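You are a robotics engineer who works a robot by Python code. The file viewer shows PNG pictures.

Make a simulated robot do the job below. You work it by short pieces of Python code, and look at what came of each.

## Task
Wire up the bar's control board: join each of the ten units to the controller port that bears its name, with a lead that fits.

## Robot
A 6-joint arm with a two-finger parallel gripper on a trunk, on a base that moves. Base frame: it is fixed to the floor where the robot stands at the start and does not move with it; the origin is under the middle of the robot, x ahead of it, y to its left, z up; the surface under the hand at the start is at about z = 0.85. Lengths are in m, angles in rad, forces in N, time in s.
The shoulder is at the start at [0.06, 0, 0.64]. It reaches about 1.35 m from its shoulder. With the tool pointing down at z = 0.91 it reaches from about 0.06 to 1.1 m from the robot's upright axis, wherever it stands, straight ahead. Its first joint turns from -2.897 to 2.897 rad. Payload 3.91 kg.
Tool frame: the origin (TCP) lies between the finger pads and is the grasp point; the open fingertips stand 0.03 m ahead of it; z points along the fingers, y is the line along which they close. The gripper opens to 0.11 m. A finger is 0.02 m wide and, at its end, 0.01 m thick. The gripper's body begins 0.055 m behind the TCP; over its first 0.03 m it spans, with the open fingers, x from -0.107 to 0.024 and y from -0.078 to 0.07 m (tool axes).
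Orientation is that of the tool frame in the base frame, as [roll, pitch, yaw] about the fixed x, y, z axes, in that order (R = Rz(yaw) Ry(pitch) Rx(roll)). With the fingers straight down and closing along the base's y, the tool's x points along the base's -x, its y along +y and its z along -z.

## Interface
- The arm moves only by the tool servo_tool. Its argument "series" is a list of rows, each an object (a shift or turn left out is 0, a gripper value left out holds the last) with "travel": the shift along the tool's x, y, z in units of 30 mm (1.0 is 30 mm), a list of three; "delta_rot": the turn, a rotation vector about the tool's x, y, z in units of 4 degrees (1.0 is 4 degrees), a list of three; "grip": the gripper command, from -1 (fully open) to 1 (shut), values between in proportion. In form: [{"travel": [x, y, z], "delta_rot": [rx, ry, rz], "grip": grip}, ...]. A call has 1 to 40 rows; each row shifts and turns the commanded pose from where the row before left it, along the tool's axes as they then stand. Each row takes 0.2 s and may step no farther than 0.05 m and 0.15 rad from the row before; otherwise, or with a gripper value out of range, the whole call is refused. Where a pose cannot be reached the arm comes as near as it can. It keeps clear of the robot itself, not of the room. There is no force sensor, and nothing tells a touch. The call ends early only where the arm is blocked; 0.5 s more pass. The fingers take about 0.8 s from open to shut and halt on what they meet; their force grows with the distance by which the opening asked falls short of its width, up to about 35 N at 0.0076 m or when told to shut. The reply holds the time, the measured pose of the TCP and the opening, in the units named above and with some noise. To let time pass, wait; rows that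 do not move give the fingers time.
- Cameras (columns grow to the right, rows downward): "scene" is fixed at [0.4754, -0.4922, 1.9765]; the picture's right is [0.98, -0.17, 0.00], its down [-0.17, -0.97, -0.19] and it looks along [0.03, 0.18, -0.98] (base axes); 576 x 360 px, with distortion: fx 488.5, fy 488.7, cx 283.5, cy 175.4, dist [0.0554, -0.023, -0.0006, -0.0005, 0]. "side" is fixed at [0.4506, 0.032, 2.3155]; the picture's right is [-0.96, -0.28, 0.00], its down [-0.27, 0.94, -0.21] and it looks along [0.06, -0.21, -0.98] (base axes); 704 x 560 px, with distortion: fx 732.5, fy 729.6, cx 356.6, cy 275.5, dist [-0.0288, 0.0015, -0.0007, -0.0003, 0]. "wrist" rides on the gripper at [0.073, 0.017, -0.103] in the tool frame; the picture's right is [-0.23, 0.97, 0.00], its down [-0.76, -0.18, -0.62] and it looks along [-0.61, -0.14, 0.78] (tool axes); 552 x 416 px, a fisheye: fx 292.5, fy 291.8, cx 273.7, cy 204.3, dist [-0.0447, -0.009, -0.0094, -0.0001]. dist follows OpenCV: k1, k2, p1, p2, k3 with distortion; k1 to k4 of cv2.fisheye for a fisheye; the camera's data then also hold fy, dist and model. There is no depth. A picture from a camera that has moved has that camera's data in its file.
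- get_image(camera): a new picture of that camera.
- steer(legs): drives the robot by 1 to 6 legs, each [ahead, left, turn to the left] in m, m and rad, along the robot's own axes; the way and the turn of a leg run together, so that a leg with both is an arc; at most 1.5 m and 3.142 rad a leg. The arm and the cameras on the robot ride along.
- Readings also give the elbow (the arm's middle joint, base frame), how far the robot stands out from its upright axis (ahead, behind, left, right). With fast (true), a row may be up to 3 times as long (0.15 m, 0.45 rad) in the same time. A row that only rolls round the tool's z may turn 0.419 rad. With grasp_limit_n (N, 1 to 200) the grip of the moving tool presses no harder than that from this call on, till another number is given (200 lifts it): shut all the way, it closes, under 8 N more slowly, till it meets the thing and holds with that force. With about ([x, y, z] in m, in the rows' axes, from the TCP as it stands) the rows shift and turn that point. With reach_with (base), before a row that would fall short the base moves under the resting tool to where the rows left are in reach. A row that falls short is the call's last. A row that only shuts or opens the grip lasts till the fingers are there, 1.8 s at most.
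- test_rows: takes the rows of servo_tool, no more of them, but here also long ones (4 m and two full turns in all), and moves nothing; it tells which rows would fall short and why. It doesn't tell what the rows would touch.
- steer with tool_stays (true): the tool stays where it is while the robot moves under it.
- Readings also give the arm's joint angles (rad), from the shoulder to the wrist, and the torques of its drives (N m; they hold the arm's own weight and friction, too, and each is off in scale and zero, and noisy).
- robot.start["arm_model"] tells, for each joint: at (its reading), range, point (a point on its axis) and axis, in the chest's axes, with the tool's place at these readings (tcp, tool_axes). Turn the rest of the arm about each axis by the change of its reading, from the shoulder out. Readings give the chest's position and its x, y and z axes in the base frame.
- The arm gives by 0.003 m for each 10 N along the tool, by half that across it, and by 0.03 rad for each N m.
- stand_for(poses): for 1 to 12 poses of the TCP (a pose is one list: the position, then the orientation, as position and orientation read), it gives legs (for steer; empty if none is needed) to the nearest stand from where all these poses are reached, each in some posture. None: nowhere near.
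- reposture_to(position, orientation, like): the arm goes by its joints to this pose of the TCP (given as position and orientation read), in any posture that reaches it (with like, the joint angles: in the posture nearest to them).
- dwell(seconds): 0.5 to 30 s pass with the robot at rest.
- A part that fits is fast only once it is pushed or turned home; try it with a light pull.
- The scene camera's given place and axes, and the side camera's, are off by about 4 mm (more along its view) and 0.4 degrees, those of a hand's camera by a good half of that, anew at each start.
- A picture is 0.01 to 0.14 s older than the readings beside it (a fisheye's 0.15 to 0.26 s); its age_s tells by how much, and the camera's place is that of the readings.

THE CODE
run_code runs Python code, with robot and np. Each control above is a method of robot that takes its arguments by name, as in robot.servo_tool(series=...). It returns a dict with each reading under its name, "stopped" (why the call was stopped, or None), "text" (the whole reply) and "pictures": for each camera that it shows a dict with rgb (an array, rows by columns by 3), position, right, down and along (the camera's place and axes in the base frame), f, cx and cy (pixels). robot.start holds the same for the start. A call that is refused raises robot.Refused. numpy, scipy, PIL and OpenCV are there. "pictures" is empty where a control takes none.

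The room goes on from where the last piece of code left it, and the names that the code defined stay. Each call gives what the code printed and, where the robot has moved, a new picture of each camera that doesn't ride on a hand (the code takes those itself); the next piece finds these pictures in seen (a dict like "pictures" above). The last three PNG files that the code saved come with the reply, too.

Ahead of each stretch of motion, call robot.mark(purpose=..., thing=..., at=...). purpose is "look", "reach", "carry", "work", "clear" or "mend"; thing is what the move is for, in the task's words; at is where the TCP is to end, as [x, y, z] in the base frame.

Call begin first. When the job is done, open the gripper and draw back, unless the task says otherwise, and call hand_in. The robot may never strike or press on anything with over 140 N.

Request:
begin()

```text
The code runs in /workdir/runs/start0.
t: 0.0
position: [0.5833, -0.1912, 0.9986]
orientation: [3.141, 0.0, -3.141]
opening: 0.1101
joint angles: [0.351, -0.068, 0.0, 1.775, 0.0, 1.433, -0.351]
joint torques: [1.25, -21.62, -0.32, -18.34, -0.23, -0.06, 0.06]
elbow: [0.0628, -0.0023, 1.2349]
robot x, y, heading: [0.0011, 0.0001, 0.002]
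stands out: [0.696, 0.305, 0.305, 0.305]
chest position: [0.0619, -0.0004, 0.6399]
chest axes: [[1.0, 0.0, -0.0026], [0.0, 1.0, 0.0006], [0.0026, -0.0006, 1.0]]
at 0 s; pictures: scene, side
```

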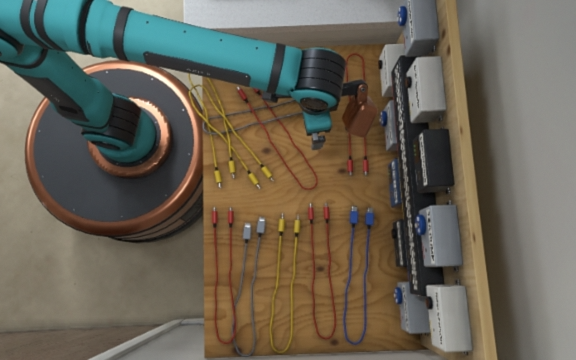

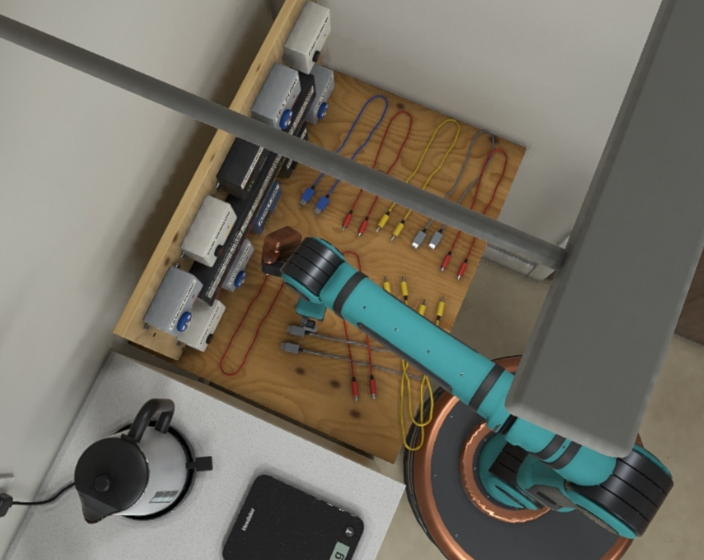

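```python
import numpy as np, cv2, json
from PIL import Image
s=robot.start
for k,v in s.items():
    if k!='pictures': print(k, v)
for k,p in s['pictures'].items():
    print(k,{a:b for a,b in p.items() if a!='rgb'})
w=robot.get_image(camera='wrist')
print({k:v for k,v in w.items() if k!='pictures'})
p=w['pictures']['wrist']
print({a:b for a,b in p.items() if a!='rgb'})
def up(im,f,name,box=None):
    if box: im=im[box[1]:box[3],box[0]:box[2]]
    Image.fromarray(cv2.resize(im,None,fx=f,fy=f,interpolation=cv2.INTER_CUBIC)).save(name)
up(p['rgb'],2,'w0.png')
up(s['pictures']['scene']['rgb'],4,'sc.png',(180,0,510,360))
up(s['pictures']['side']['rgb'],3,'si.png',(100,0,540,480))
```

```text
stopped None
text t: 0.0
position: [0.5833, -0.1912, 0.9986]
orientation: [3.141, 0.0, -3.141]
opening: 0.1101
joint angles: [0.351, -0.068, 0.0, 1.775, 0.0, 1.433, -0.351]
joint torques: [1.25, -21.62, -0.32, -18.34, -0.23, -0.06, 0.06]
elbow: [0.0628, -0.0023, 1.2349]
robot x, y, heading: [0.0011, 0.0001, 0.002]
stands out: [0.696, 0.305, 0.305, 0.305]
chest position: [0.0619, -0.0004, 0.6399]
chest axes: [[1.0, 0.0, -0.0026], [0.0, 1.0, 0.0006], [0.0026, -0.0006, 1.0]]
t 0.0
position [0.5833, -0.1912, 0.9986]
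orientation [3.141, 0.0, -3.141]
opening 0.1101
joint angles [0.351, -0.068, 0.0, 1.775, 0.0, 1.433, -0.351]
joint torques [1.25, -21.62, -0.32, -18.34, -0.23, -0.06, 0.06]
elbow [0.0628, -0.0023, 1.2349]
robot x, y, heading [0.0011, 0.0001, 0.002]
stands out [0.696, 0.305, 0.305, 0.305]
chest position [0.0619, -0.0004, 0.6399]
chest axes [[1.0, 0.0, -0.0026], [0.0, 1.0, 0.0006], [0.0026, -0.0006, 1.0]]
arm_model {'at': [0.35151, -0.06807, 0.0, 1.775, 0.0, 1.43222, -0.35168], 'range': [[-2.86234, 2.86234], [-1.46608, 2.05949], [0.0, 0.0], [0.03491, 2.56563], [-2.86234, 2.86234], [-2.00713, 2.00713], [-3.00197, 3.00197]], 'point': [[-0.0013, 0.0003, -0.1493], [-0.0017, 0.0004, 0.0007], [-0.0135, 0.0047, 0.1781], [0.0023, -0.0013, 0.5953], [0.171, -0.0631, 0.6178], [0.5172, -0.1901, 0.5682], [0.5176, -0.1902, 0.4982]], 'axis': [[0.0026, -0.0006, -1.0], [0.3443, 0.9389, 0.0003], [0.0, 0.0, 0.0], [0.3443, 0.9389, 0.0003], [0.9305, -0.3412, -0.1332], [0.3443, 0.9389, 0.0003], [0.0048, -0.0014, -1.0]], 'slides': [False, False, False, False, False, False, False], 'tcp': [0.5182, -0.1904, 0.3632], 'tool_axes': [[-1.0, -0.0001, -0.0048], [-0.0001, 1.0, -0.0014], [0.0048, -0.0014, -1.0]]}
scene {'position': array([ 0.4754, -0.4922,  1.9765]), 'right': array([ 0.9849, -0.1729,  0.    ]), 'down': array([-0.1699, -0.9678, -0.1858]), 'along': array([ 0.0321,  0.183 , -0.9826]), 'f': 488.5, 'cx': 283.5, 'cy': 175.4, 'fy': 488.7, 'dist': array([ 0.0554, -0.023 , -0.0006, -0.0005,  0.    ]), 'model': 'radial', 'age_s': 0.039}
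wrist {'position': array([ 0.5113, -0.1745,  1.1019]), 'right': array([ 2.278e-01,  9.737e-01, -5.000e-04]), 'down': array([ 0.7622, -0.178 ,  0.6223]), 'along': array([ 0.6059, -0.1421, -0.7827]), 'f': 292.5, 'cx': 273.7, 'cy': 204.3, 'fy': 291.8, 'dist': array([-0.0447, -0.009 , -0.0094, -0.0001]), 'model': 'fisheye', 'age_s': 0.188}
side {'position': array([0.4506, 0.032 , 2.3155]), 'right': array([-0.9598, -0.2806,  0.    ]), 'down': array([-0.274 ,  0.9375, -0.2147]), 'along': array([ 0.0602, -0.206 , -0.9767]), 'f': 732.5, 'cx': 356.6, 'cy': 275.5, 'fy': 729.6, 'dist': array([-0.0288,  0.0015, -0.0007, -0.0003,  0.    ]), 'model': 'radial', 'age_s': 0.045}
{'stopped': None, 'text': 'taken', 'taken': ''}
{'position': array([ 0.5113, -0.1745,  1.1019]), 'right': array([ 2.278e-01,  9.737e-01, -5.000e-04]), 'down': array([ 0.7622, -0.178 ,  0.6223]), 'along': array([ 0.6059, -0.1421, -0.7827]), 'f': 292.5, 'cx': 273.7, 'cy': 204.3, 'fy': 291.8, 'dist': array([-0.0447, -0.009 , -0.0094, -0.0001]), 'model': 'fisheye', 'age_s': 0.188}
at 0 s; pictures: w0.png, sc.png, si.png
```

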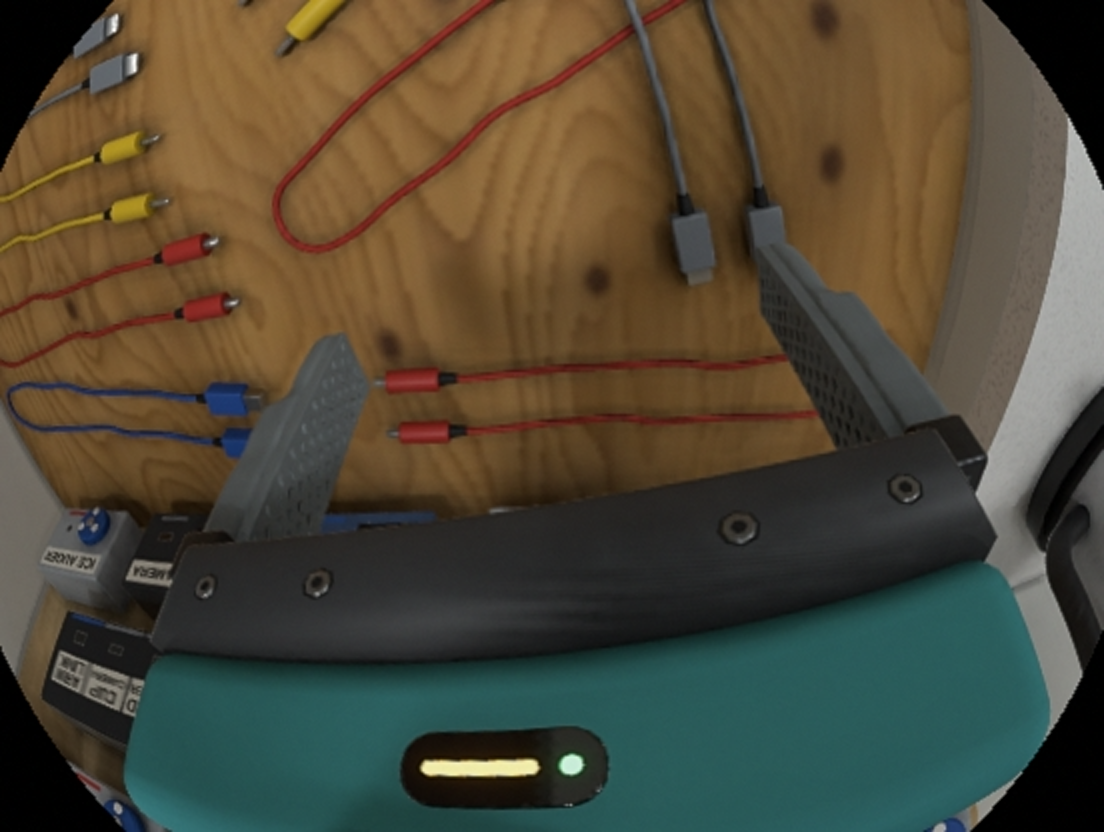

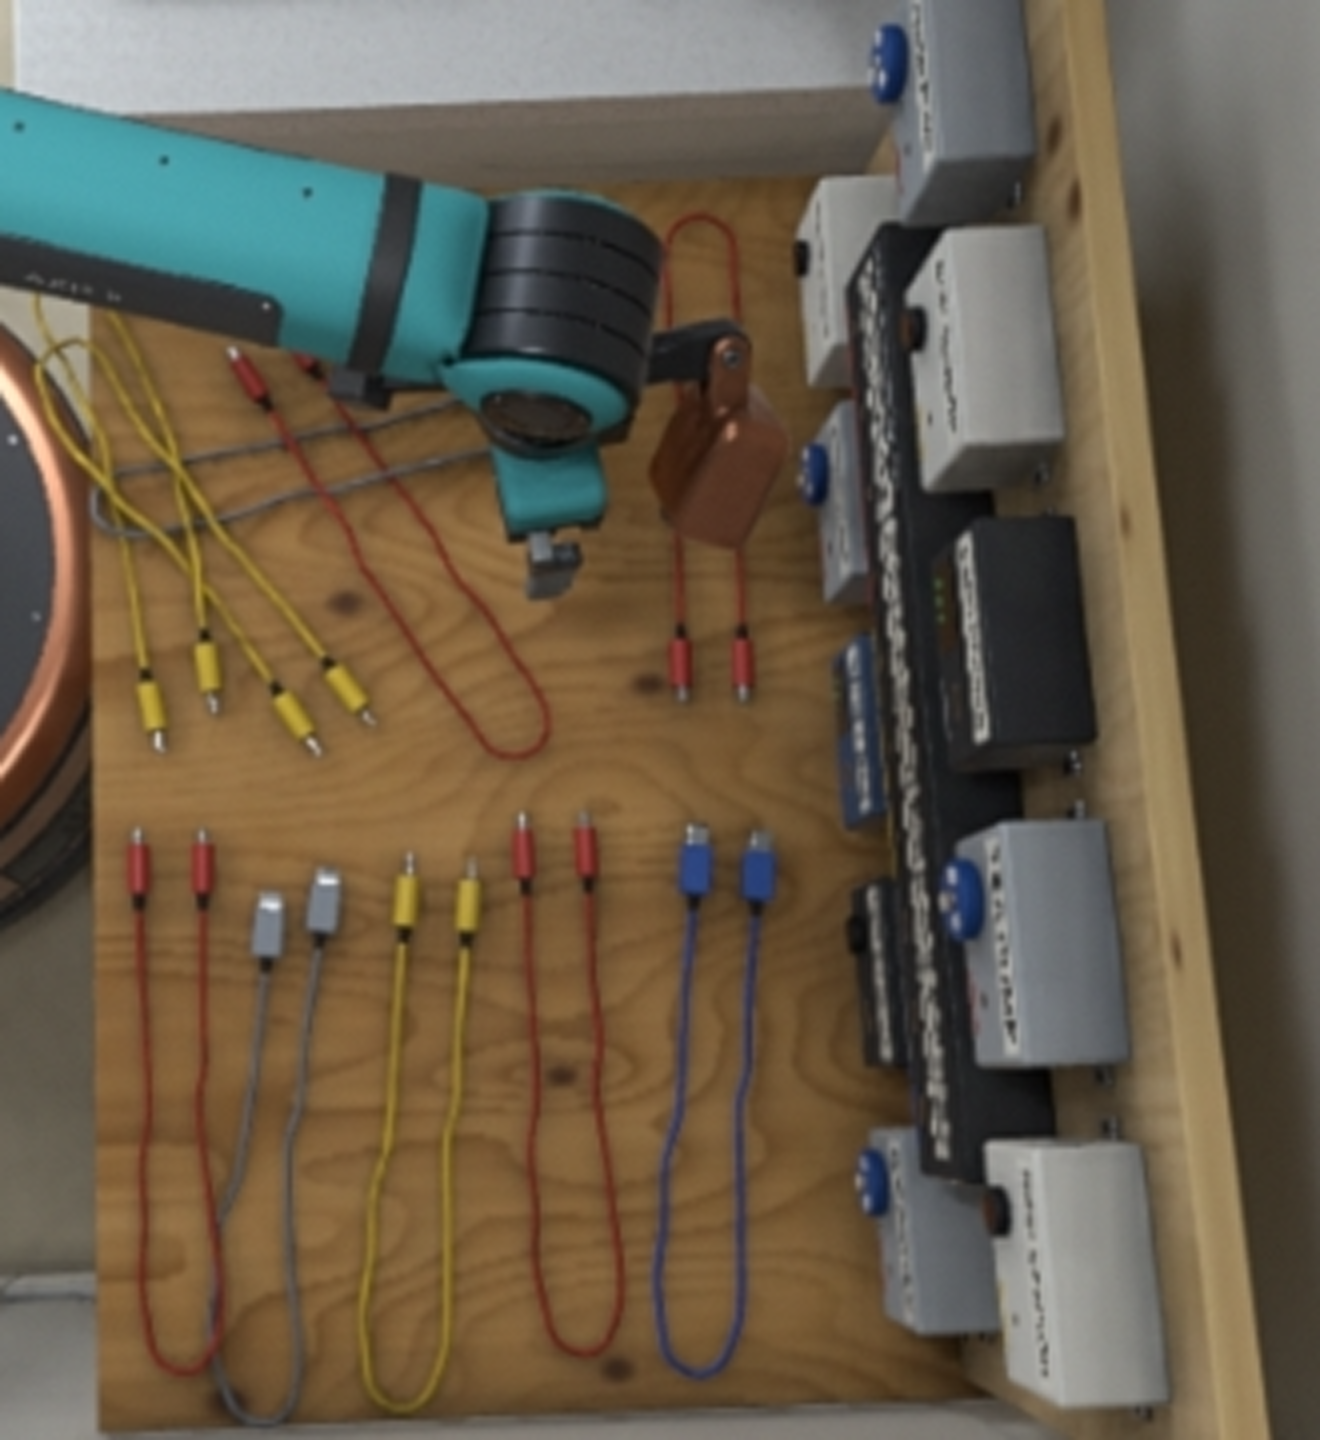

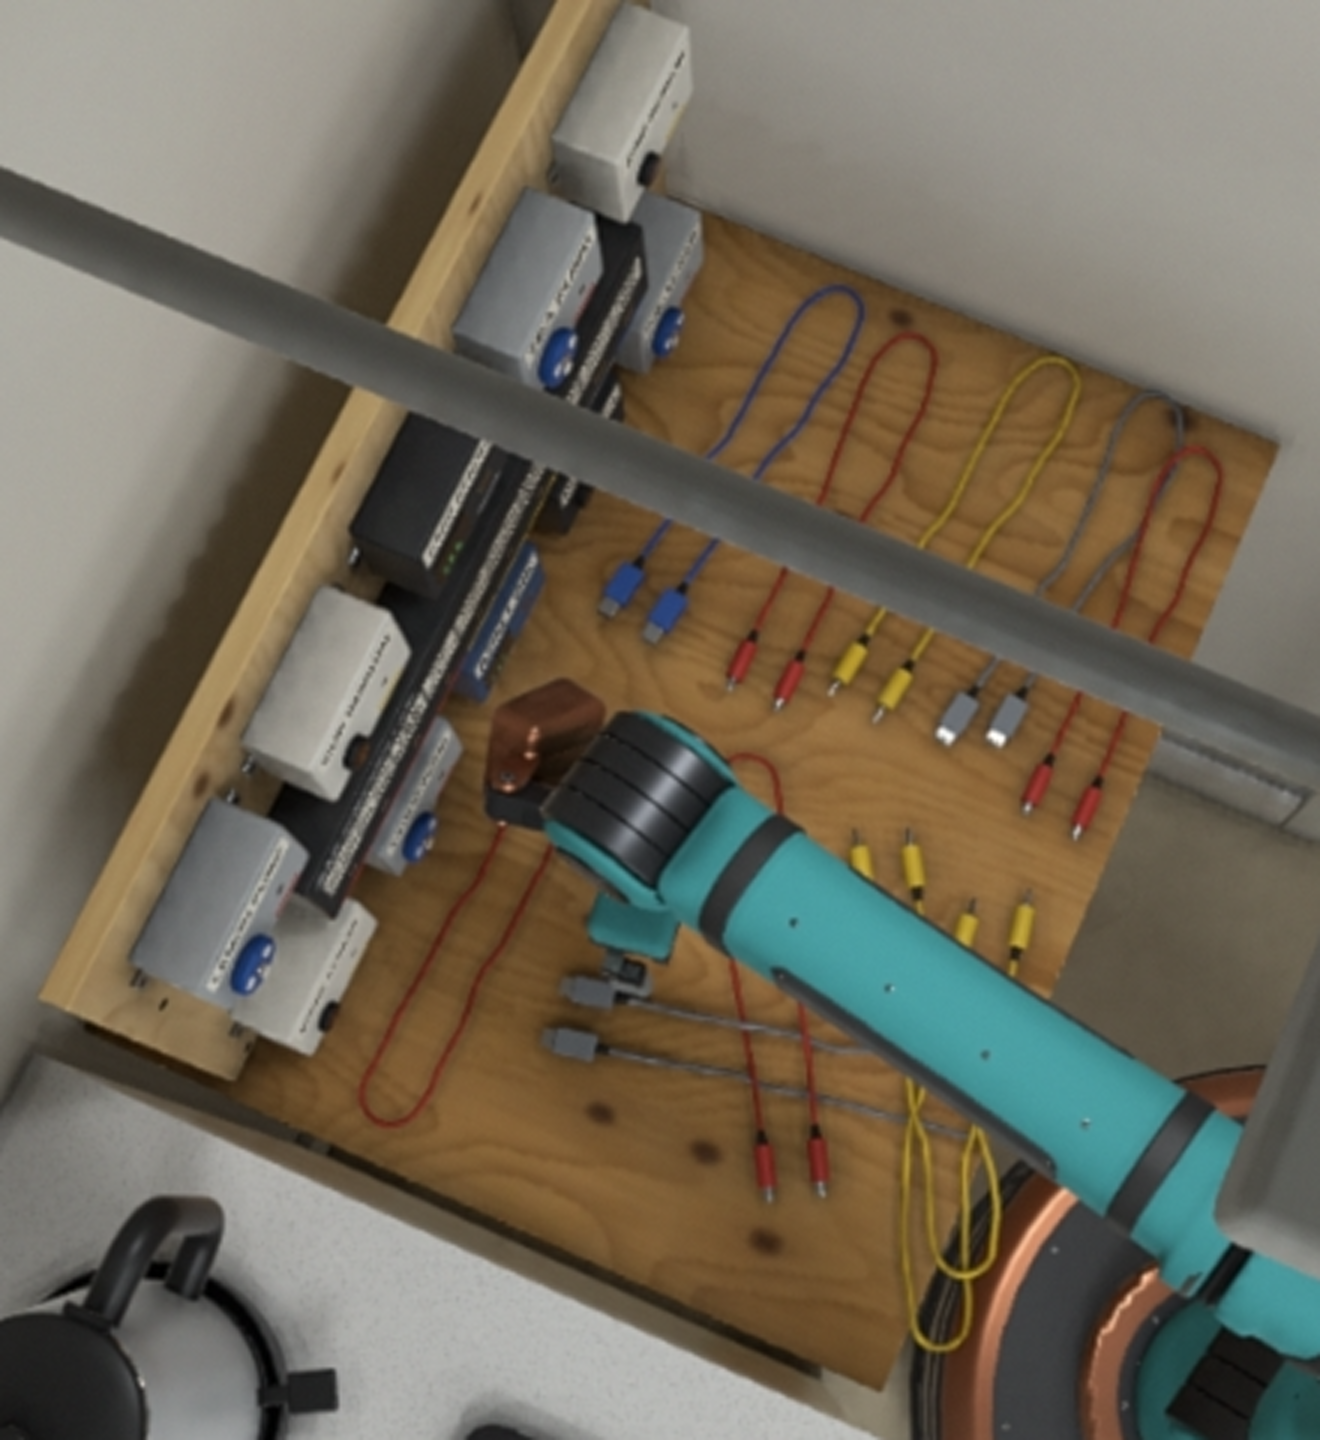

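```python
import time, os
print(os.getcwd())
from scipy.spatial.transform import Rotation as Rot
from scipy.optimize import least_squares
def camR(c): return np.stack([c['right'],c['down'],c['along']],1)
def orth(M):
    u,_,vt=np.linalg.svd(M); return u@vt
def proj(c,P):
    P=np.atleast_2d(np.asarray(P,float)); q=(P-c['position'])@orth(camR(c))
    d=c['dist']
    if c['model']=='fisheye':
        r=np.hypot(q[:,0],q[:,1]); th=np.arctan2(r,q[:,2])
        thd=th*(1+d[0]*th**2+d[1]*th**4+d[2]*th**6+d[3]*th**8)
        s=thd/np.maximum(r,1e-12); x=q[:,0]*s; y=q[:,1]*s
    else:
        a=q[:,0]/q[:,2]; b=q[:,1]/q[:,2]; r2=a*a+b*b
        k=1+d[0]*r2+d[1]*r2**2+d[4]*r2**3
        x=a*k+2*d[2]*a*b+d[3]*(r2+2*a*a); y=b*k+d[2]*(r2+2*b*b)+2*d[3]*a*b
    return np.stack([c['f']*x+c['cx'],c['fy']*y+c['cy']],1)
def ray(c,uv):
    uv=np.atleast_2d(np.asarray(uv,float)); d=c['dist']
    x=(uv[:,0]-c['cx'])/c['f']; y=(uv[:,1]-c['cy'])/c['fy']
    if c['model']=='fisheye':
        thd=np.hypot(x,y); th=thd.copy()
        for i in range(30):
            f=th*(1+d[0]*th**2+d[1]*th**4+d[2]*th**6+d[3]*th**8)-thd
            df=1+3*d[0]*th**2+5*d[1]*th**4+7*d[2]*th**6+9*d[3]*th**8
            th=np.clip(th-f/np.maximum(df,.2),0,1.4)
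        s=np.sin(th)/np.maximum(thd,1e-12); q=np.stack([x*s,y*s,np.cos(th)],1)
    else:
        u=cv2.undistortPoints(np.stack([x,y],1)[:,None,:],np.eye(3),np.array(d))[:,0]
        q=np.c_[u,np.ones(len(u))]; q/=np.linalg.norm(q,axis=1)[:,None]
    return q@orth(camR(c)).T
def onplane(c,uv,val,ax=2):
    r=ray(c,uv); t=(val-c['position'][ax])/r[:,ax]; return c['position']+r*t[:,None]
def tri(obs):
    A=np.zeros((3,3)); b=np.zeros(3)
    for c,uv in obs:
        r=ray(c,uv)[0]; M=np.eye(3)-np.outer(r,r); A+=M; b+=M@c['position']
    P=np.linalg.solve(A,b)
    return P,[float(np.linalg.norm(proj(c,P)[0]-uv)) for c,uv in obs]
np.set_printoptions(precision=4,suppress=True,linewidth=150)
SC=s['pictures']['scene']; SI=s['pictures']['side']; W0=p
sc=lambda u,v:np.array([180+(u+.5)/4-.5,(v+.5)/4-.5]); si=lambda u,v:np.array([100+(u+.5)/3-.5,(v+.5)/3-.5]); w2=lambda u,v:np.array([(u+.5)/2-.5,(v+.5)/2-.5])
pts={'knot':((618,1368),(901,317)),'blue1':((696,862),(668,611)),'blue2':((759,870),(624,585)),'redL':((139,865),(1088,804)),'redR':((203,865),(1040,781)),
'tablecorner':((99,1433),(1280,446)),'knob top left':((884,64),(251,964)),'knob2':((910,328),(355,752)),'knob4':((958,899),(557,357)),'knob5':((993,1211),(648,168)),
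'lowknob1':((800,257),(328,1017)),'lowknob2':((812,474),(420,836)),'lowknob5':((870,1183),(668,332)),'ctrl top front L':((885,225),(302,890)),'ctrl top front R':((925,1172),(640,228))}
for k,(a,b) in pts.items(): print(k,*tri([(SC,sc(*a)),(SI,si(*b))]))
print('knot w',*tri([(SC,sc(650,684)),(W0,w2(389,343))]))
print('red w',*tri([(SC,sc(681,660)),(W0,w2(412,380))]))
print('blue w',*tri([(SC,sc(696,862)),(W0,w2(228,399))]))
print('knot w',*tri([(SI,si(599,1113)),(W0,w2(832,163))]))
```

```text
/workdir/runs/start0
knot [ 0.5573 -0.6671  0.8487] [0.11982484912524263, 0.12138054717681207]
blue1 [ 0.6529 -0.4031  0.8605] [0.414328374076617, 0.4521759055641684]
blue2 [ 0.6881 -0.4135  0.8577] [0.33907770619342403, 0.3673913794865007]
redL [ 0.3392 -0.3502  0.8635] [0.49896181544332047, 0.5548931143990491]
redR [ 0.3749 -0.3566  0.8638] [0.597050053718156, 0.6646703698761646]
tablecorner [ 0.2702 -0.6524  0.8374] [0.19669427518939708, 0.19620991705896368]
knob top left [ 0.7775 -0.0661  1.1137] [0.761570926079805, 0.8454922568814276]
knob2 [ 0.761  -0.1973  1.1147] [0.6337812042654525, 0.674399560852568]
knob4 [ 0.7242 -0.4591  1.1138] [0.6129873526659916, 0.5936563415143444]
knob5 [ 0.7082 -0.5905  1.1158] [0.7063262362046985, 0.64667588242558]
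lowknob1 [ 0.7803 -0.0656  0.889 ] [0.03680019273956344, 0.04337122485225227]
lowknob2 [ 0.7596 -0.1974  0.8916] [0.21435162554754042, 0.24373753832776265]
lowknob5 [ 0.7072 -0.5911  0.8887] [0.2586035511128827, 0.2605265272279991]
ctrl top front L [ 0.7803 -0.121   1.0533] [0.44537740247013285, 0.49457977612479365]
ctrl top front R [ 0.7042 -0.5755  1.0633] [5.130779215877087, 4.882156702076326]
knot w [ 0.6501 -0.2942  0.8416] [0.502073958299663, 1.074836660874796]
red w [ 0.6691 -0.2853  0.853 ] [0.49113389630531284, 1.0577776625995625]
blue w [ 0.6525 -0.4036  0.8562] [0.9482455663553844, 1.7349423546708655]
knot w [ 0.5939 -0.0572  0.8507] [0.9845764306915942, 1.9110112927484446]
at 0 s; pictures: none, as the robot has not moved
```

```python
def Rof(o): return Rot.from_euler('xyz',o).as_matrix()
P0=np.array(s['position']); R0=Rof(s['orientation'])
def zoom(c,box,f,pts=None,name=None,rot180=False,gamma=None,grid=0):
    x0,y0,x1,y1=[int(round(b)) for b in box]
    im=c['rgb']; H,W=im.shape[:2]
    pad=200; im=cv2.copyMakeBorder(im,pad,pad,pad,pad,cv2.BORDER_CONSTANT)
    im=im[y0+pad:y1+pad,x0+pad:x1+pad]
    if gamma: im=(255*(im/255.)**gamma).astype(np.uint8)
    im=cv2.resize(im,None,fx=f,fy=f,interpolation=cv2.INTER_CUBIC).copy()
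    if grid:
        for gx in range((x0//grid+1)*grid,x1,grid):
            X=int((gx-x0+.5)*f); cv2.line(im,(X,0),(X,8),(0,255,255),1); cv2.putText(im,str(gx),(X+2,20),0,.4,(0,255,255),1)
        for gy in range((y0//grid+1)*grid,y1,grid):
            Y=int((gy-y0+.5)*f); cv2.line(im,(0,Y),(8,Y),(0,255,255),1); cv2.putText(im,str(gy),(10,Y+4),0,.4,(0,255,255),1)
    if pts is not None:
        for q in proj(c,pts):
            cv2.circle(im,(int((q[0]-x0+.5)*f),int((q[1]-y0+.5)*f)),3,(0,255,0),1)
    if rot180: im=im[::-1,::-1].copy()
    if name: Image.fromarray(im).save(name)
    return im
def avg(cam,n=6):
    ps=[robot.get_image(camera=cam)['pictures'][cam] for i in range(n)]
    c=dict(ps[-1]); c['rgb']=np.clip(np.mean([q['rgb'].astype(float) for q in ps],0)+.5,0,255).astype(np.uint8)
    for k in('position','right','down','along'): c[k]=np.mean([q[k] for q in ps],0)
    return c
SC=avg('scene'); SI=avg('side')
tp=np.array([[.073,.017,-.103],[0,0,0],[0,.055,.03],[0,-.055,.03],[-.107,0,-.055],[-.107,0,-.085]])
a=zoom(SC,(250,40,390,160),9,P0+tp@R0.T,'a.png',gamma=.7,grid=10)
a=zoom(SI,(245,215,365,345),9,P0+tp@R0.T,'b.png',gamma=.7,grid=10)
print(robot.get_image(camera='scene').keys())
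```

```text
dict_keys(['stopped', 'text', 'taken', 'pictures'])
at 0 s; pictures: a.png, b.png
```

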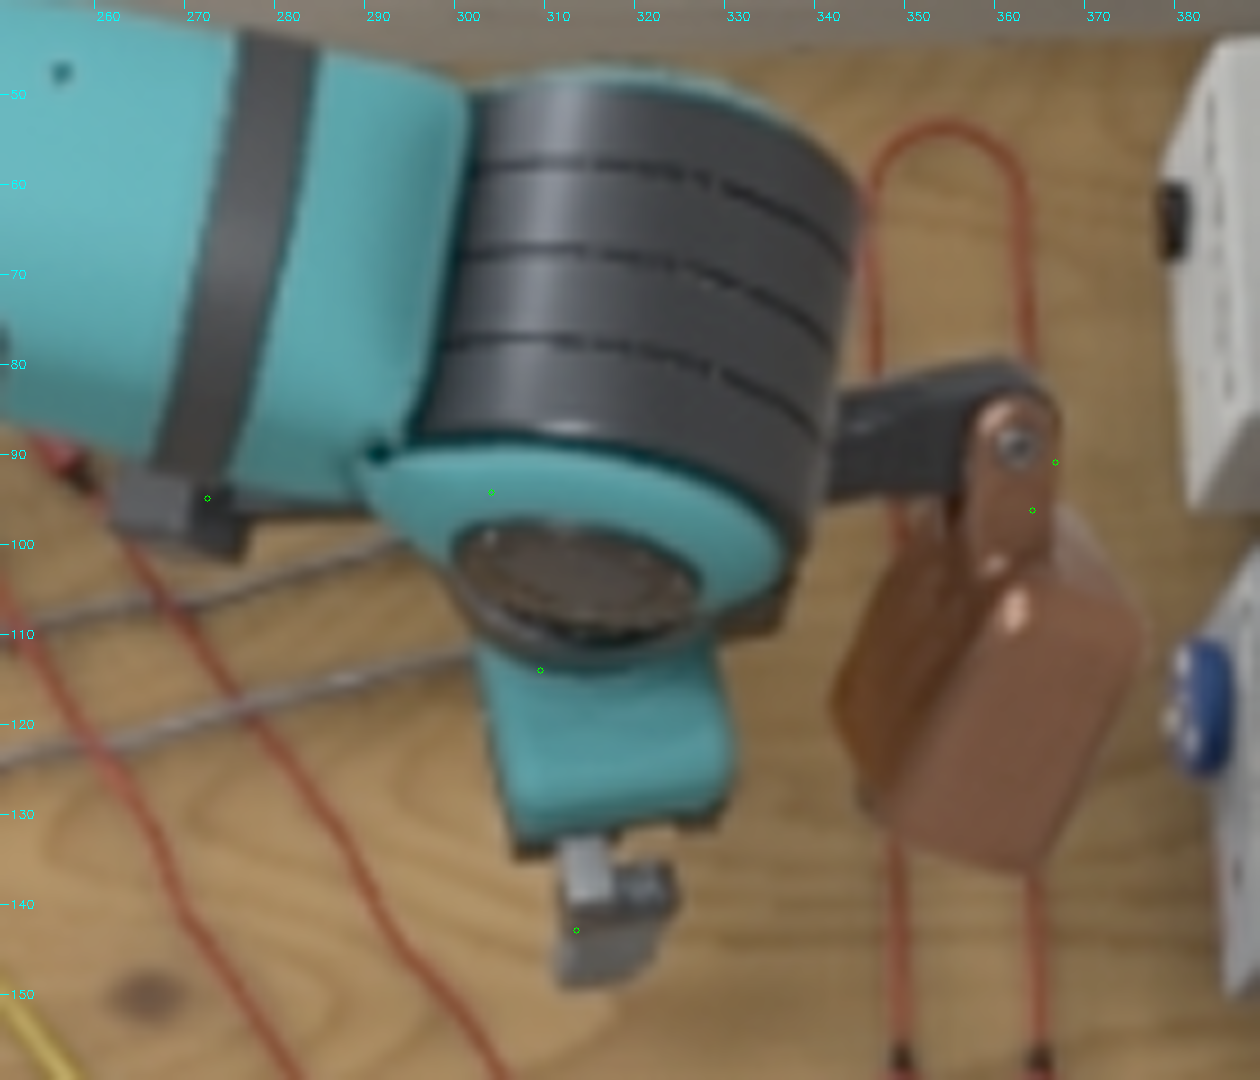

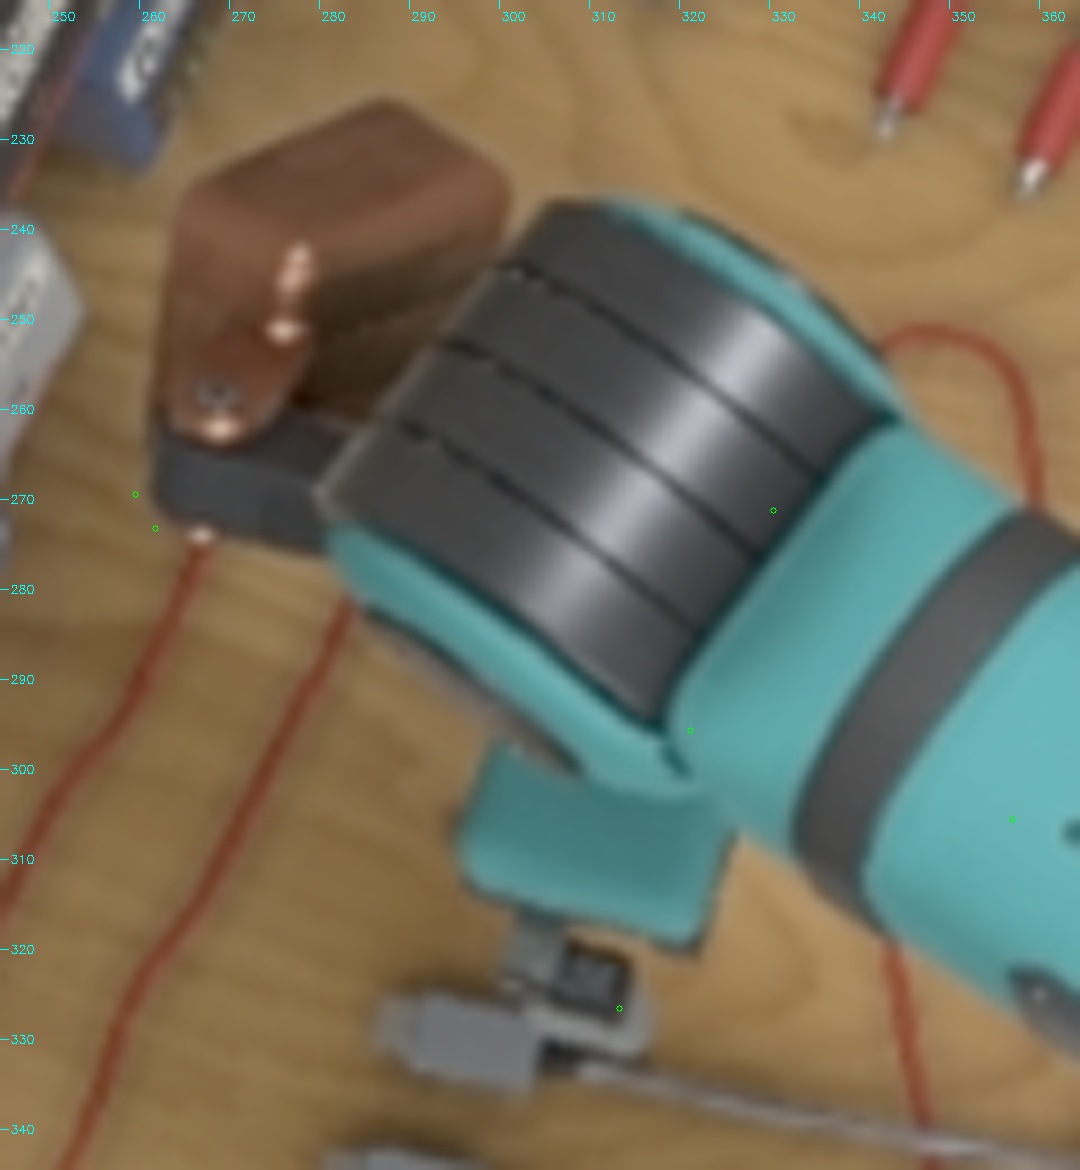

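```python
def tool(P): return (P-P0)@R0
for k,(a,b) in {'screw':((362.5,89),(268.3,258.2)),'c1':((376,110),(265,236)),'c2':((364,136),(287,225.5)),'c3':((349,132),(301,235))}.items():
    P,e=tri([(SC,np.array(a)),(SI,np.array(b))]); print(k,tool(P),e)
for uv in[(262,98),(270,101),(276,101),(264,92)]:
    print('cam box',uv,[tool(onplane(SC,uv,P0[2]+h)[0]) for h in (.095,.11,.125)])
zoom(SC,(0,0,576,360),2,name='a.png',gamma=.7,grid=20)
zoom(SI,(0,0,704,560),2,name='b.png',gamma=.7,grid=20);
```

```text
screw [-0.0882 -0.0128 -0.1372] [0.34767705021516254, 0.37344529833732487]
c1 [-0.1081 -0.0512 -0.1218] [0.44845355784017593, 0.4757409782089492]
c2 [-0.0837 -0.0876 -0.0894] [0.42138246970913207, 0.448167291810956]
c3 [-0.0553 -0.0766 -0.0955] [0.1646552881358569, 0.17622421743211933]
cam box (262, 98) [array([ 0.0933,  0.0174, -0.095 ]), array([ 0.0936,  0.012 , -0.11  ]), array([ 0.0938,  0.0066, -0.125 ])]
cam box (270, 101) [array([ 0.0794,  0.0089, -0.095 ]), array([ 0.0799,  0.0036, -0.11  ]), array([ 0.0804, -0.0016, -0.125 ])]
cam box (276, 101) [array([ 0.0683,  0.0069, -0.095 ]), array([ 0.0689,  0.0017, -0.11  ]), array([ 0.0696, -0.0035, -0.125 ])]
cam box (264, 92) [array([ 0.0876,  0.0284, -0.095 ]), array([ 0.088 ,  0.0229, -0.11  ]), array([ 0.0883,  0.0173, -0.125 ])]
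at 0 s; pictures: a.png, b.png
```

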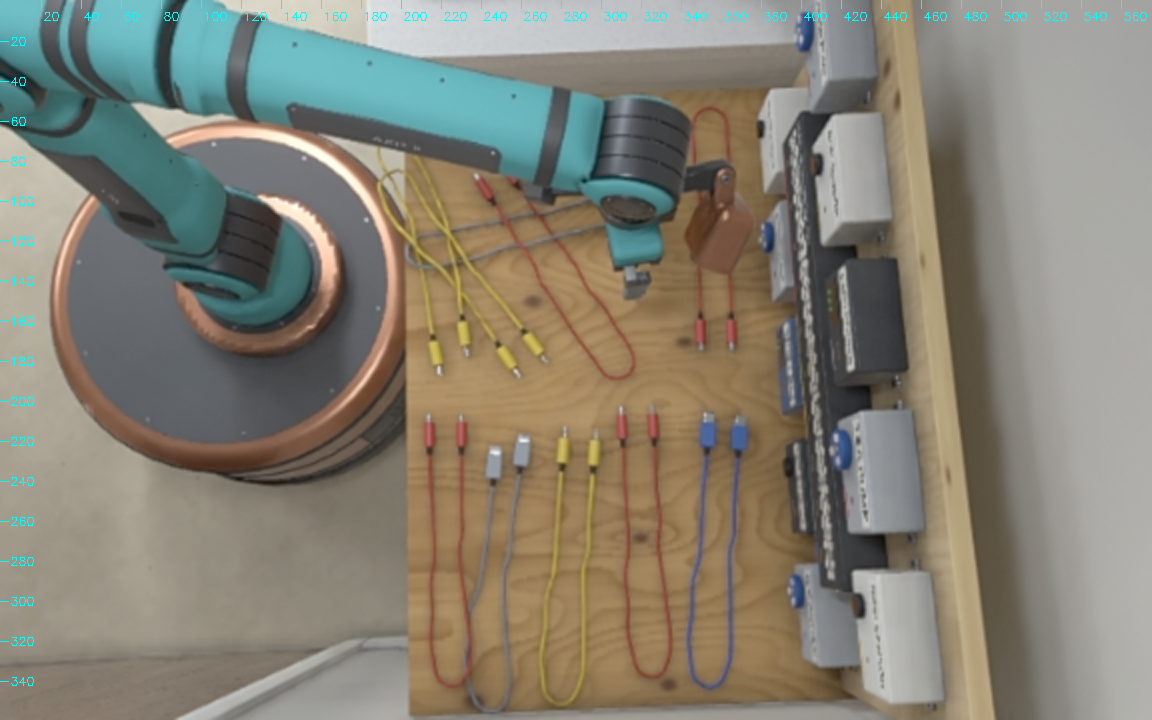

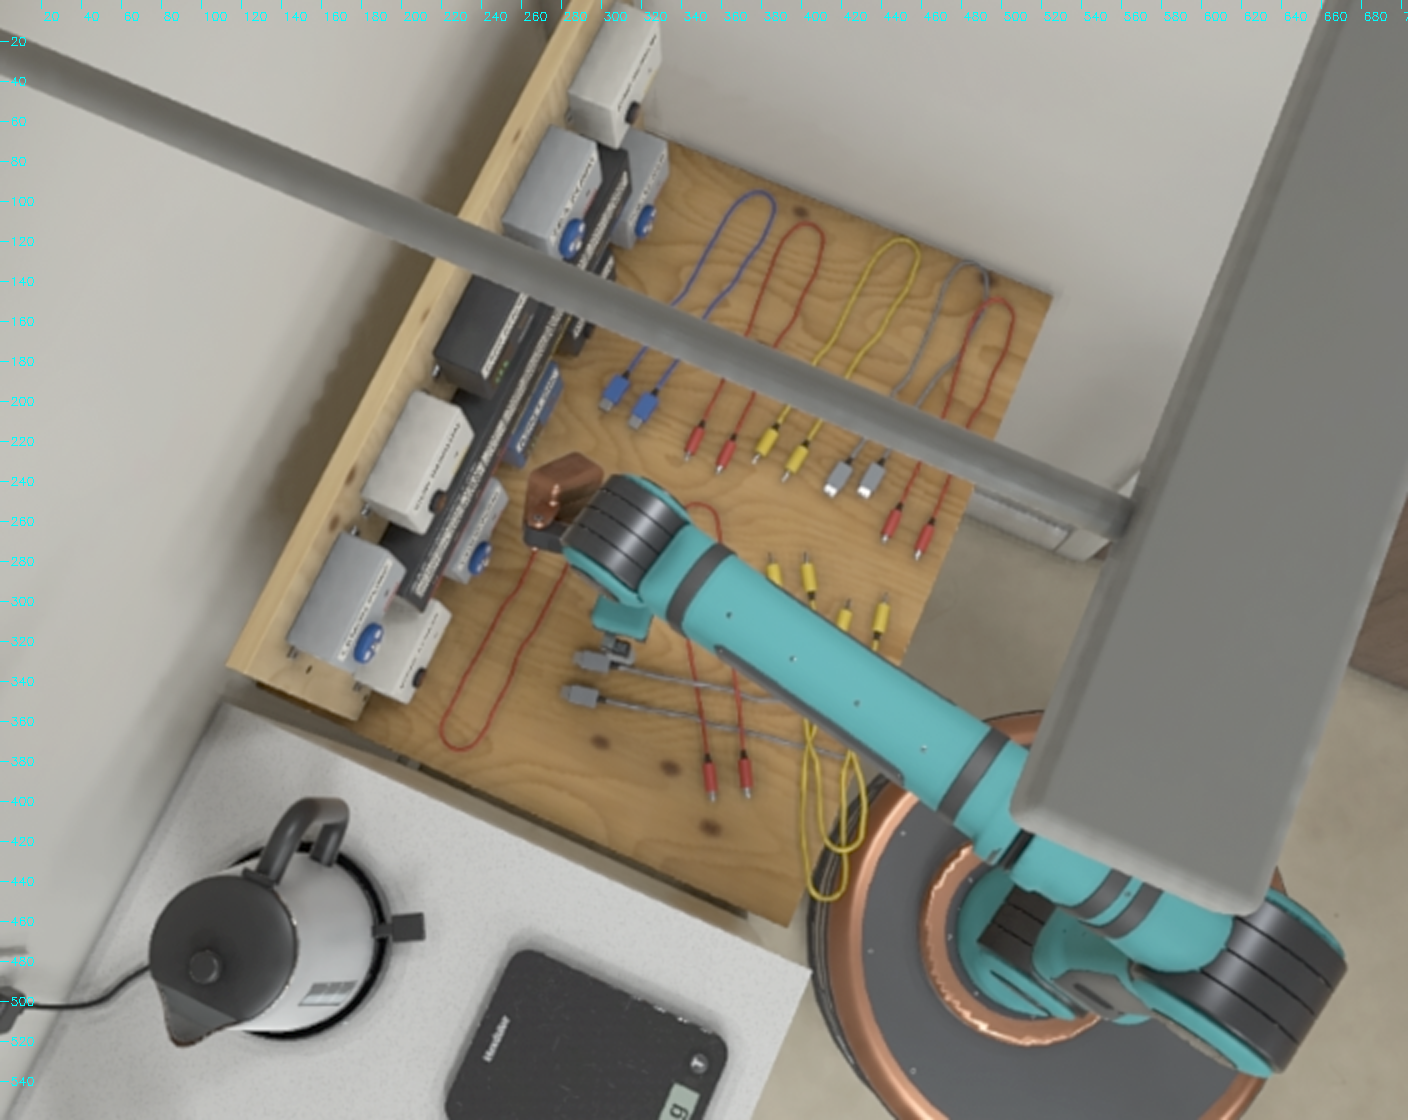

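```python
AM=s['arm_model']; Q0=np.array(AM['at']); QR=np.array(AM['range']); AP=np.array(AM['point']); AX=np.array(AM['axis'])
CH=np.array(s['chest position']); CR=orth(np.array(s['chest axes']).T)
T0p=np.array(AM['tcp']); T0R=orth(np.array(AM['tool_axes']).T)
JI=[0,1,3,4,5,6]
def fk(q,full=False):
    R=np.eye(3); t=np.zeros(3); pts=[];axs=[]
    for i in JI:
        a=AX[i]/np.linalg.norm(AX[i]); pts.append(R@AP[i]+t); axs.append(R@a)
        Ri=Rot.from_rotvec(a*(q[i]-Q0[i])).as_matrix()
        t=R@(AP[i]-Ri@AP[i])+t; R=R@Ri
    p=CH+CR@(R@T0p+t); Rr=CR@R@T0R
    if full: return p,Rr,CH+np.array(pts)@CR.T,np.array(axs)@CR.T
    return p,Rr
def ik(p,R,q,it=60):
    q=np.array(q,float).copy()
    for k in range(it):
        pp,RR,pts,axs=fk(q,True)
        e=np.r_[p-pp,Rot.from_matrix(R@RR.T).as_rotvec()]
        if np.linalg.norm(e)<1e-5: break
        J=np.r_[np.cross(axs,pp-pts).T,axs.T]
        dq=np.linalg.solve(J.T@J+1e-5*np.eye(6),J.T@e); dq*=min(1,.3/np.abs(dq).max())
        q[JI]+=dq
    return q,np.linalg.norm(e)
print(fk(np.array(s['joint angles'])))
YAW=np.radians(-7.9)
U=np.array([np.cos(YAW),np.sin(YAW),0]); V=np.array([-np.sin(YAW),np.cos(YAW),0]); Z=np.array([0,0,1.]); B=np.stack([U,V,Z],1)
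b2w=lambda x:np.asarray(x,float)@B.T; w2b=lambda x:np.asarray(x,float)@B
def Rtool(head,theta,roll=0):
    "head: heading (deg, board frame); theta: tool z below horizontal; roll about the heading"
    h=np.radians(head)+YAW; t=np.radians(theta); d=np.array([np.cos(h),np.sin(h),0])
    z=np.cos(t)*d-np.sin(t)*Z; x=-np.sin(t)*d-np.cos(t)*Z
    return Rot.from_rotvec(d*np.radians(roll)).as_matrix()@np.stack([x,np.cross(z,x),z],1)
h=lambda u,v:np.array([(u+.5)/2-.5,(v+.5)/2-.5])
for k,(a,b) in {'counter corner':((366,57),(811,971)),'board top':((985,700),(600,0))}.items():
    P,e=tri([(SC,h(*a)),(SI,h(*b))]); print(k,w2b(P),e)
print('table', w2b(onplane(SI,[h(1051,296),h(788,926),h(650,135),h(300,722)],.85)), w2b(onplane(SC,[h(410,715),h(406,160),h(840,699),h(760,89)],.85)))
for v in(-.55,-.4,-.25,-.1,.05):
  for z in (.89,1.0,1.11):
    q,e=ik(b2w([.755,v,z+.014]),Rtool(0,41),Q0); print(v,z,q.round(2),round(e,4))
```

```text
(array([ 0.581 , -0.1907,  1.0016]), array([[-1.    ,  0.0001,  0.0014],
       [ 0.0001,  1.    , -0.0005],
       [-0.0014, -0.0005, -1.    ]]))
counter corner [0.3222 0.1395 0.9059] [0.014383263838487842, 0.018074069600818064]
board top [ 0.8527 -0.5571  1.1598] [6.450144112783326, 5.332447711603248]
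table [[ 0.3603 -0.6035  0.85  ]
 [ 0.3547  0.1115  0.85  ]
 [ 0.8296 -0.5992  0.85  ]
 [ 0.8797  0.1297  0.85  ]] [[ 0.3605 -0.6056  0.85  ]
 [ 0.3588  0.0337  0.85  ]
 [ 0.8292 -0.6053  0.85  ]
 [ 0.7943  0.1097  0.85  ]]
-0.55 0.89 [ 0.94  0.35  0.    1.57  0.89  0.77 -1.32] 0.0
-0.55 1.0 [ 0.94  0.32  0.    1.41  0.76  0.9  -1.13] 0.0
-0.55 1.11 [ 0.94  0.32  0.    1.2   0.67  1.05 -0.97] 0.0
-0.4 0.89 [ 0.78  0.19  0.    1.79  0.9   0.62 -1.26] 0.0
-0.4 1.0 [ 0.78  0.15  0.    1.64  0.73  0.75 -1.03] 0.0
-0.4 1.11 [ 0.78  0.14  0.    1.44  0.61  0.91 -0.87] 0.0
-0.25 0.89 [ 0.58  0.06  0.    1.95  0.82  0.46 -1.07] 0.0
-0.25 1.0 [ 0.58  0.02  0.    1.79  0.6   0.62 -0.81] 0.0
-0.25 1.11 [ 0.58  0.01  0.    1.6   0.48  0.79 -0.65] 0.0
-0.1 0.89 [ 0.34 -0.01  0.    2.03  0.5   0.31 -0.61] 0.0
-0.1 1.0 [ 0.34 -0.06  0.    1.88  0.31  0.5  -0.41] 0.0
-0.1 1.11 [ 0.34 -0.07  0.    1.69  0.23  0.7  -0.31] 0.0
0.05 0.89 [ 0.06 -0.03  0.    2.05 -0.22  0.27  0.26] 0.0
0.05 1.0 [ 0.06 -0.08  0.    1.89 -0.13  0.48  0.16] 0.0
0.05 1.11 [ 0.06 -0.09  0.    1.7  -0.09  0.68  0.12] 0.0
at 0 s; pictures: none, as the robot has not moved
```

```python
from scipy.spatial.transform import Slerp
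ST=dict(cp=P0.copy(),cR=R0.copy(),g=-1.,q=np.array(s['joint angles']),p=P0.copy(),R=R0.copy())
CAMp=(W0['position']-P0)@R0; CAMR=R0.T@orth(camR(W0)); print(CAMp,CAMR.T)
gw=lambda w:float(np.clip(1-2*w/.11,-1,1))
LOG=[]
def plan(wps,v=.04,w=.125,blend=.04,ease=True):
    "wps: list of (p,R,grip or None[,vmax]); gives poses of the rows"
    P=[ST['cp']];Rs=[ST['cR']];G=[ST['g']];Vm=[]
    for x in wps:
        P.append(np.asarray(x[0],float));Rs.append(x[1] if x[1] is not None else Rs[-1]);G.append(G[-1] if len(x)<3 or x[2] is None else x[2]);Vm.append(x[3] if len(x)>3 else v)
    T=[0]
    for i in range(len(wps)):
        d=np.linalg.norm(P[i+1]-P[i]); a=Rot.from_matrix(Rs[i].T@Rs[i+1]).magnitude()
        T.append(T[-1]+max(d/Vm[i],a/(w*min(1,Vm[i]/v*2)),.3))
    T=np.array(T); P=np.array(P); sl=Slerp(T,Rot.from_matrix(Rs))
    hw=.9 if ease else 1e-3
    n=int(np.ceil(T[-1]+2*hw-1e-6)); out=[]
    for k in range(1,n+1):
        t=-hw+k*(T[-1]+2*hw)/n
        ts=np.clip(t+np.linspace(-hw,hw,15),0,T[-1])
        p=np.stack([np.interp(ts,T,P[:,j]) for j in range(3)],1).mean(0)
        out.append((p,sl(ts).mean().as_matrix(),float(np.interp(np.clip(t,0,T[-1]),T,G))))
    return out
def check(path,verbose=True):
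    q=ST['q'].copy(); mx=0; m6=9; bad=0
    for p,R,g in path:
        q2,e=ik(p,R,q); mx=max(mx,np.abs(q2-q).max()); q=q2; m6=min(m6,abs(q[5]))
        if e>1e-3 or (q<QR[:,0]-1e-9).any() or (q>QR[:,1]+1e-9).any(): bad+=1
    if verbose: print('rows',len(path),'max dq %.2f min|q6| %.2f bad %d'%(mx,m6,bad),'q end',q.round(2))
    return mx,m6,bad
def upd(r):
    ST['p']=np.array(r['position']);ST['R']=Rof(r['orientation']);ST['q']=np.array(r['joint angles']);ST['r']=r;ST['open']=r['opening']
def run(path,quiet=False,**kw):
    for i0 in range(0,len(path),40):
        rows=[];cp,cR=ST['cp'],ST['cR']
        for p,R,g in path[i0:i0+40]:
            rows.append(dict(travel=[float(x) for x in cR.T@(p-cp)/.03],delta_rot=[float(x) for x in Rot.from_matrix(cR.T@R).as_rotvec()/np.radians(4)],grip=float(g)));cp,cR=p,R
        r=robot.servo_tool(series=rows,**kw); upd(r); ST['cp'],ST['cR'],ST['g']=cp,cR,g
        LOG.append((cp,cR,ST['p'],ST['R'],ST['q'],r['joint torques']))
        if r['stopped']:
            print('STOPPED',r['text']); ST['cp'],ST['cR']=ST['p'].copy(),ST['R'].copy(); return r
    if not quiet: print('t',r['t'],'tcp(b)',w2b(ST['p']),'err mm',(w2b(ST['p']-cp)*1e3).round(1),'rot mrad',(w2b(Rot.from_matrix(ST['R']@cR.T).as_rotvec())*1e3).round(1),'open',r['opening'])
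    return r
def go(wps,v=.04,w=.125,ease=True,quiet=False,**kw):
    path=plan(wps,v,w,ease=ease); mx,m6,bad=check(path,not quiet)
    assert bad==0 and mx<.45,(mx,m6,bad)
    return run(path,quiet,**kw)
def mark(purpose,thing,at): robot.mark(purpose=purpose,thing=thing,at=[float(x) for x in at])
ps=[robot.get_image(camera='wrist')['pictures']['wrist'] for i in range(6)]
print(np.std([q['position'] for q in ps],0),np.std([q['along'] for q in ps],0),np.std([q['rgb'].astype(float) for q in ps],0).mean())
R=Rtool(0,38); p=b2w([.54,-.05,1.09])-R@CAMp
mark('look','labels and ports on the control board',p)
r=go([(p,R,gw(.034))]); print(r['text'], r['pictures'].keys())
L1=avg('wrist'); zoom(L1,(0,0,552,416),3,name='a.png',rot180=True,gamma=.8);
```

```text
[ 0.072   0.0168 -0.1033] [[-0.2284  0.9736  0.0011]
 [-0.7621 -0.1781 -0.6225]
 [-0.6058 -0.143   0.7827]]
[0. 0. 0.] [0. 0. 0.] 5.78570885132577
rows 10 max dq 0.12 min|q6| 0.57 bad 0 q end [ 0.31 -0.24  0.    1.93  0.25  0.57 -0.31]
t 3.4 tcp(b) [ 0.6649 -0.0666  1.084 ] err mm [-0.8  0.2  0.9] rot mrad [-4.1  3.6  4.1] open 0.0336
t: 3.4
position: [0.6494, -0.1574, 1.084]
orientation: [-3.135, 0.904, 3.013]
opening: 0.0336
joint angles: [0.307, -0.248, 0.0, 1.927, 0.246, 0.576, -0.318]
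joint torques: [1.75, -12.06, -0.27, -18.99, 0.06, -0.77, 0.02]
elbow: [-0.0337, 0.0311, 1.2274]
joints allow a turn about the tool's z of: [3.316, -2.618]
robot x, y, heading: [0.0011, 0.0001, 0.002]
stands out: [0.682, 0.305, 0.305, 0.305]
chest position: [0.0614, -0.0002, 0.64]
chest axes: [[1.0, 0.0, -0.0019], [0.0, 1.0, 0.0003], [0.0019, -0.0003, 1.0]] dict_keys([])
at 3 s; pictures: scene, side, a.png
```

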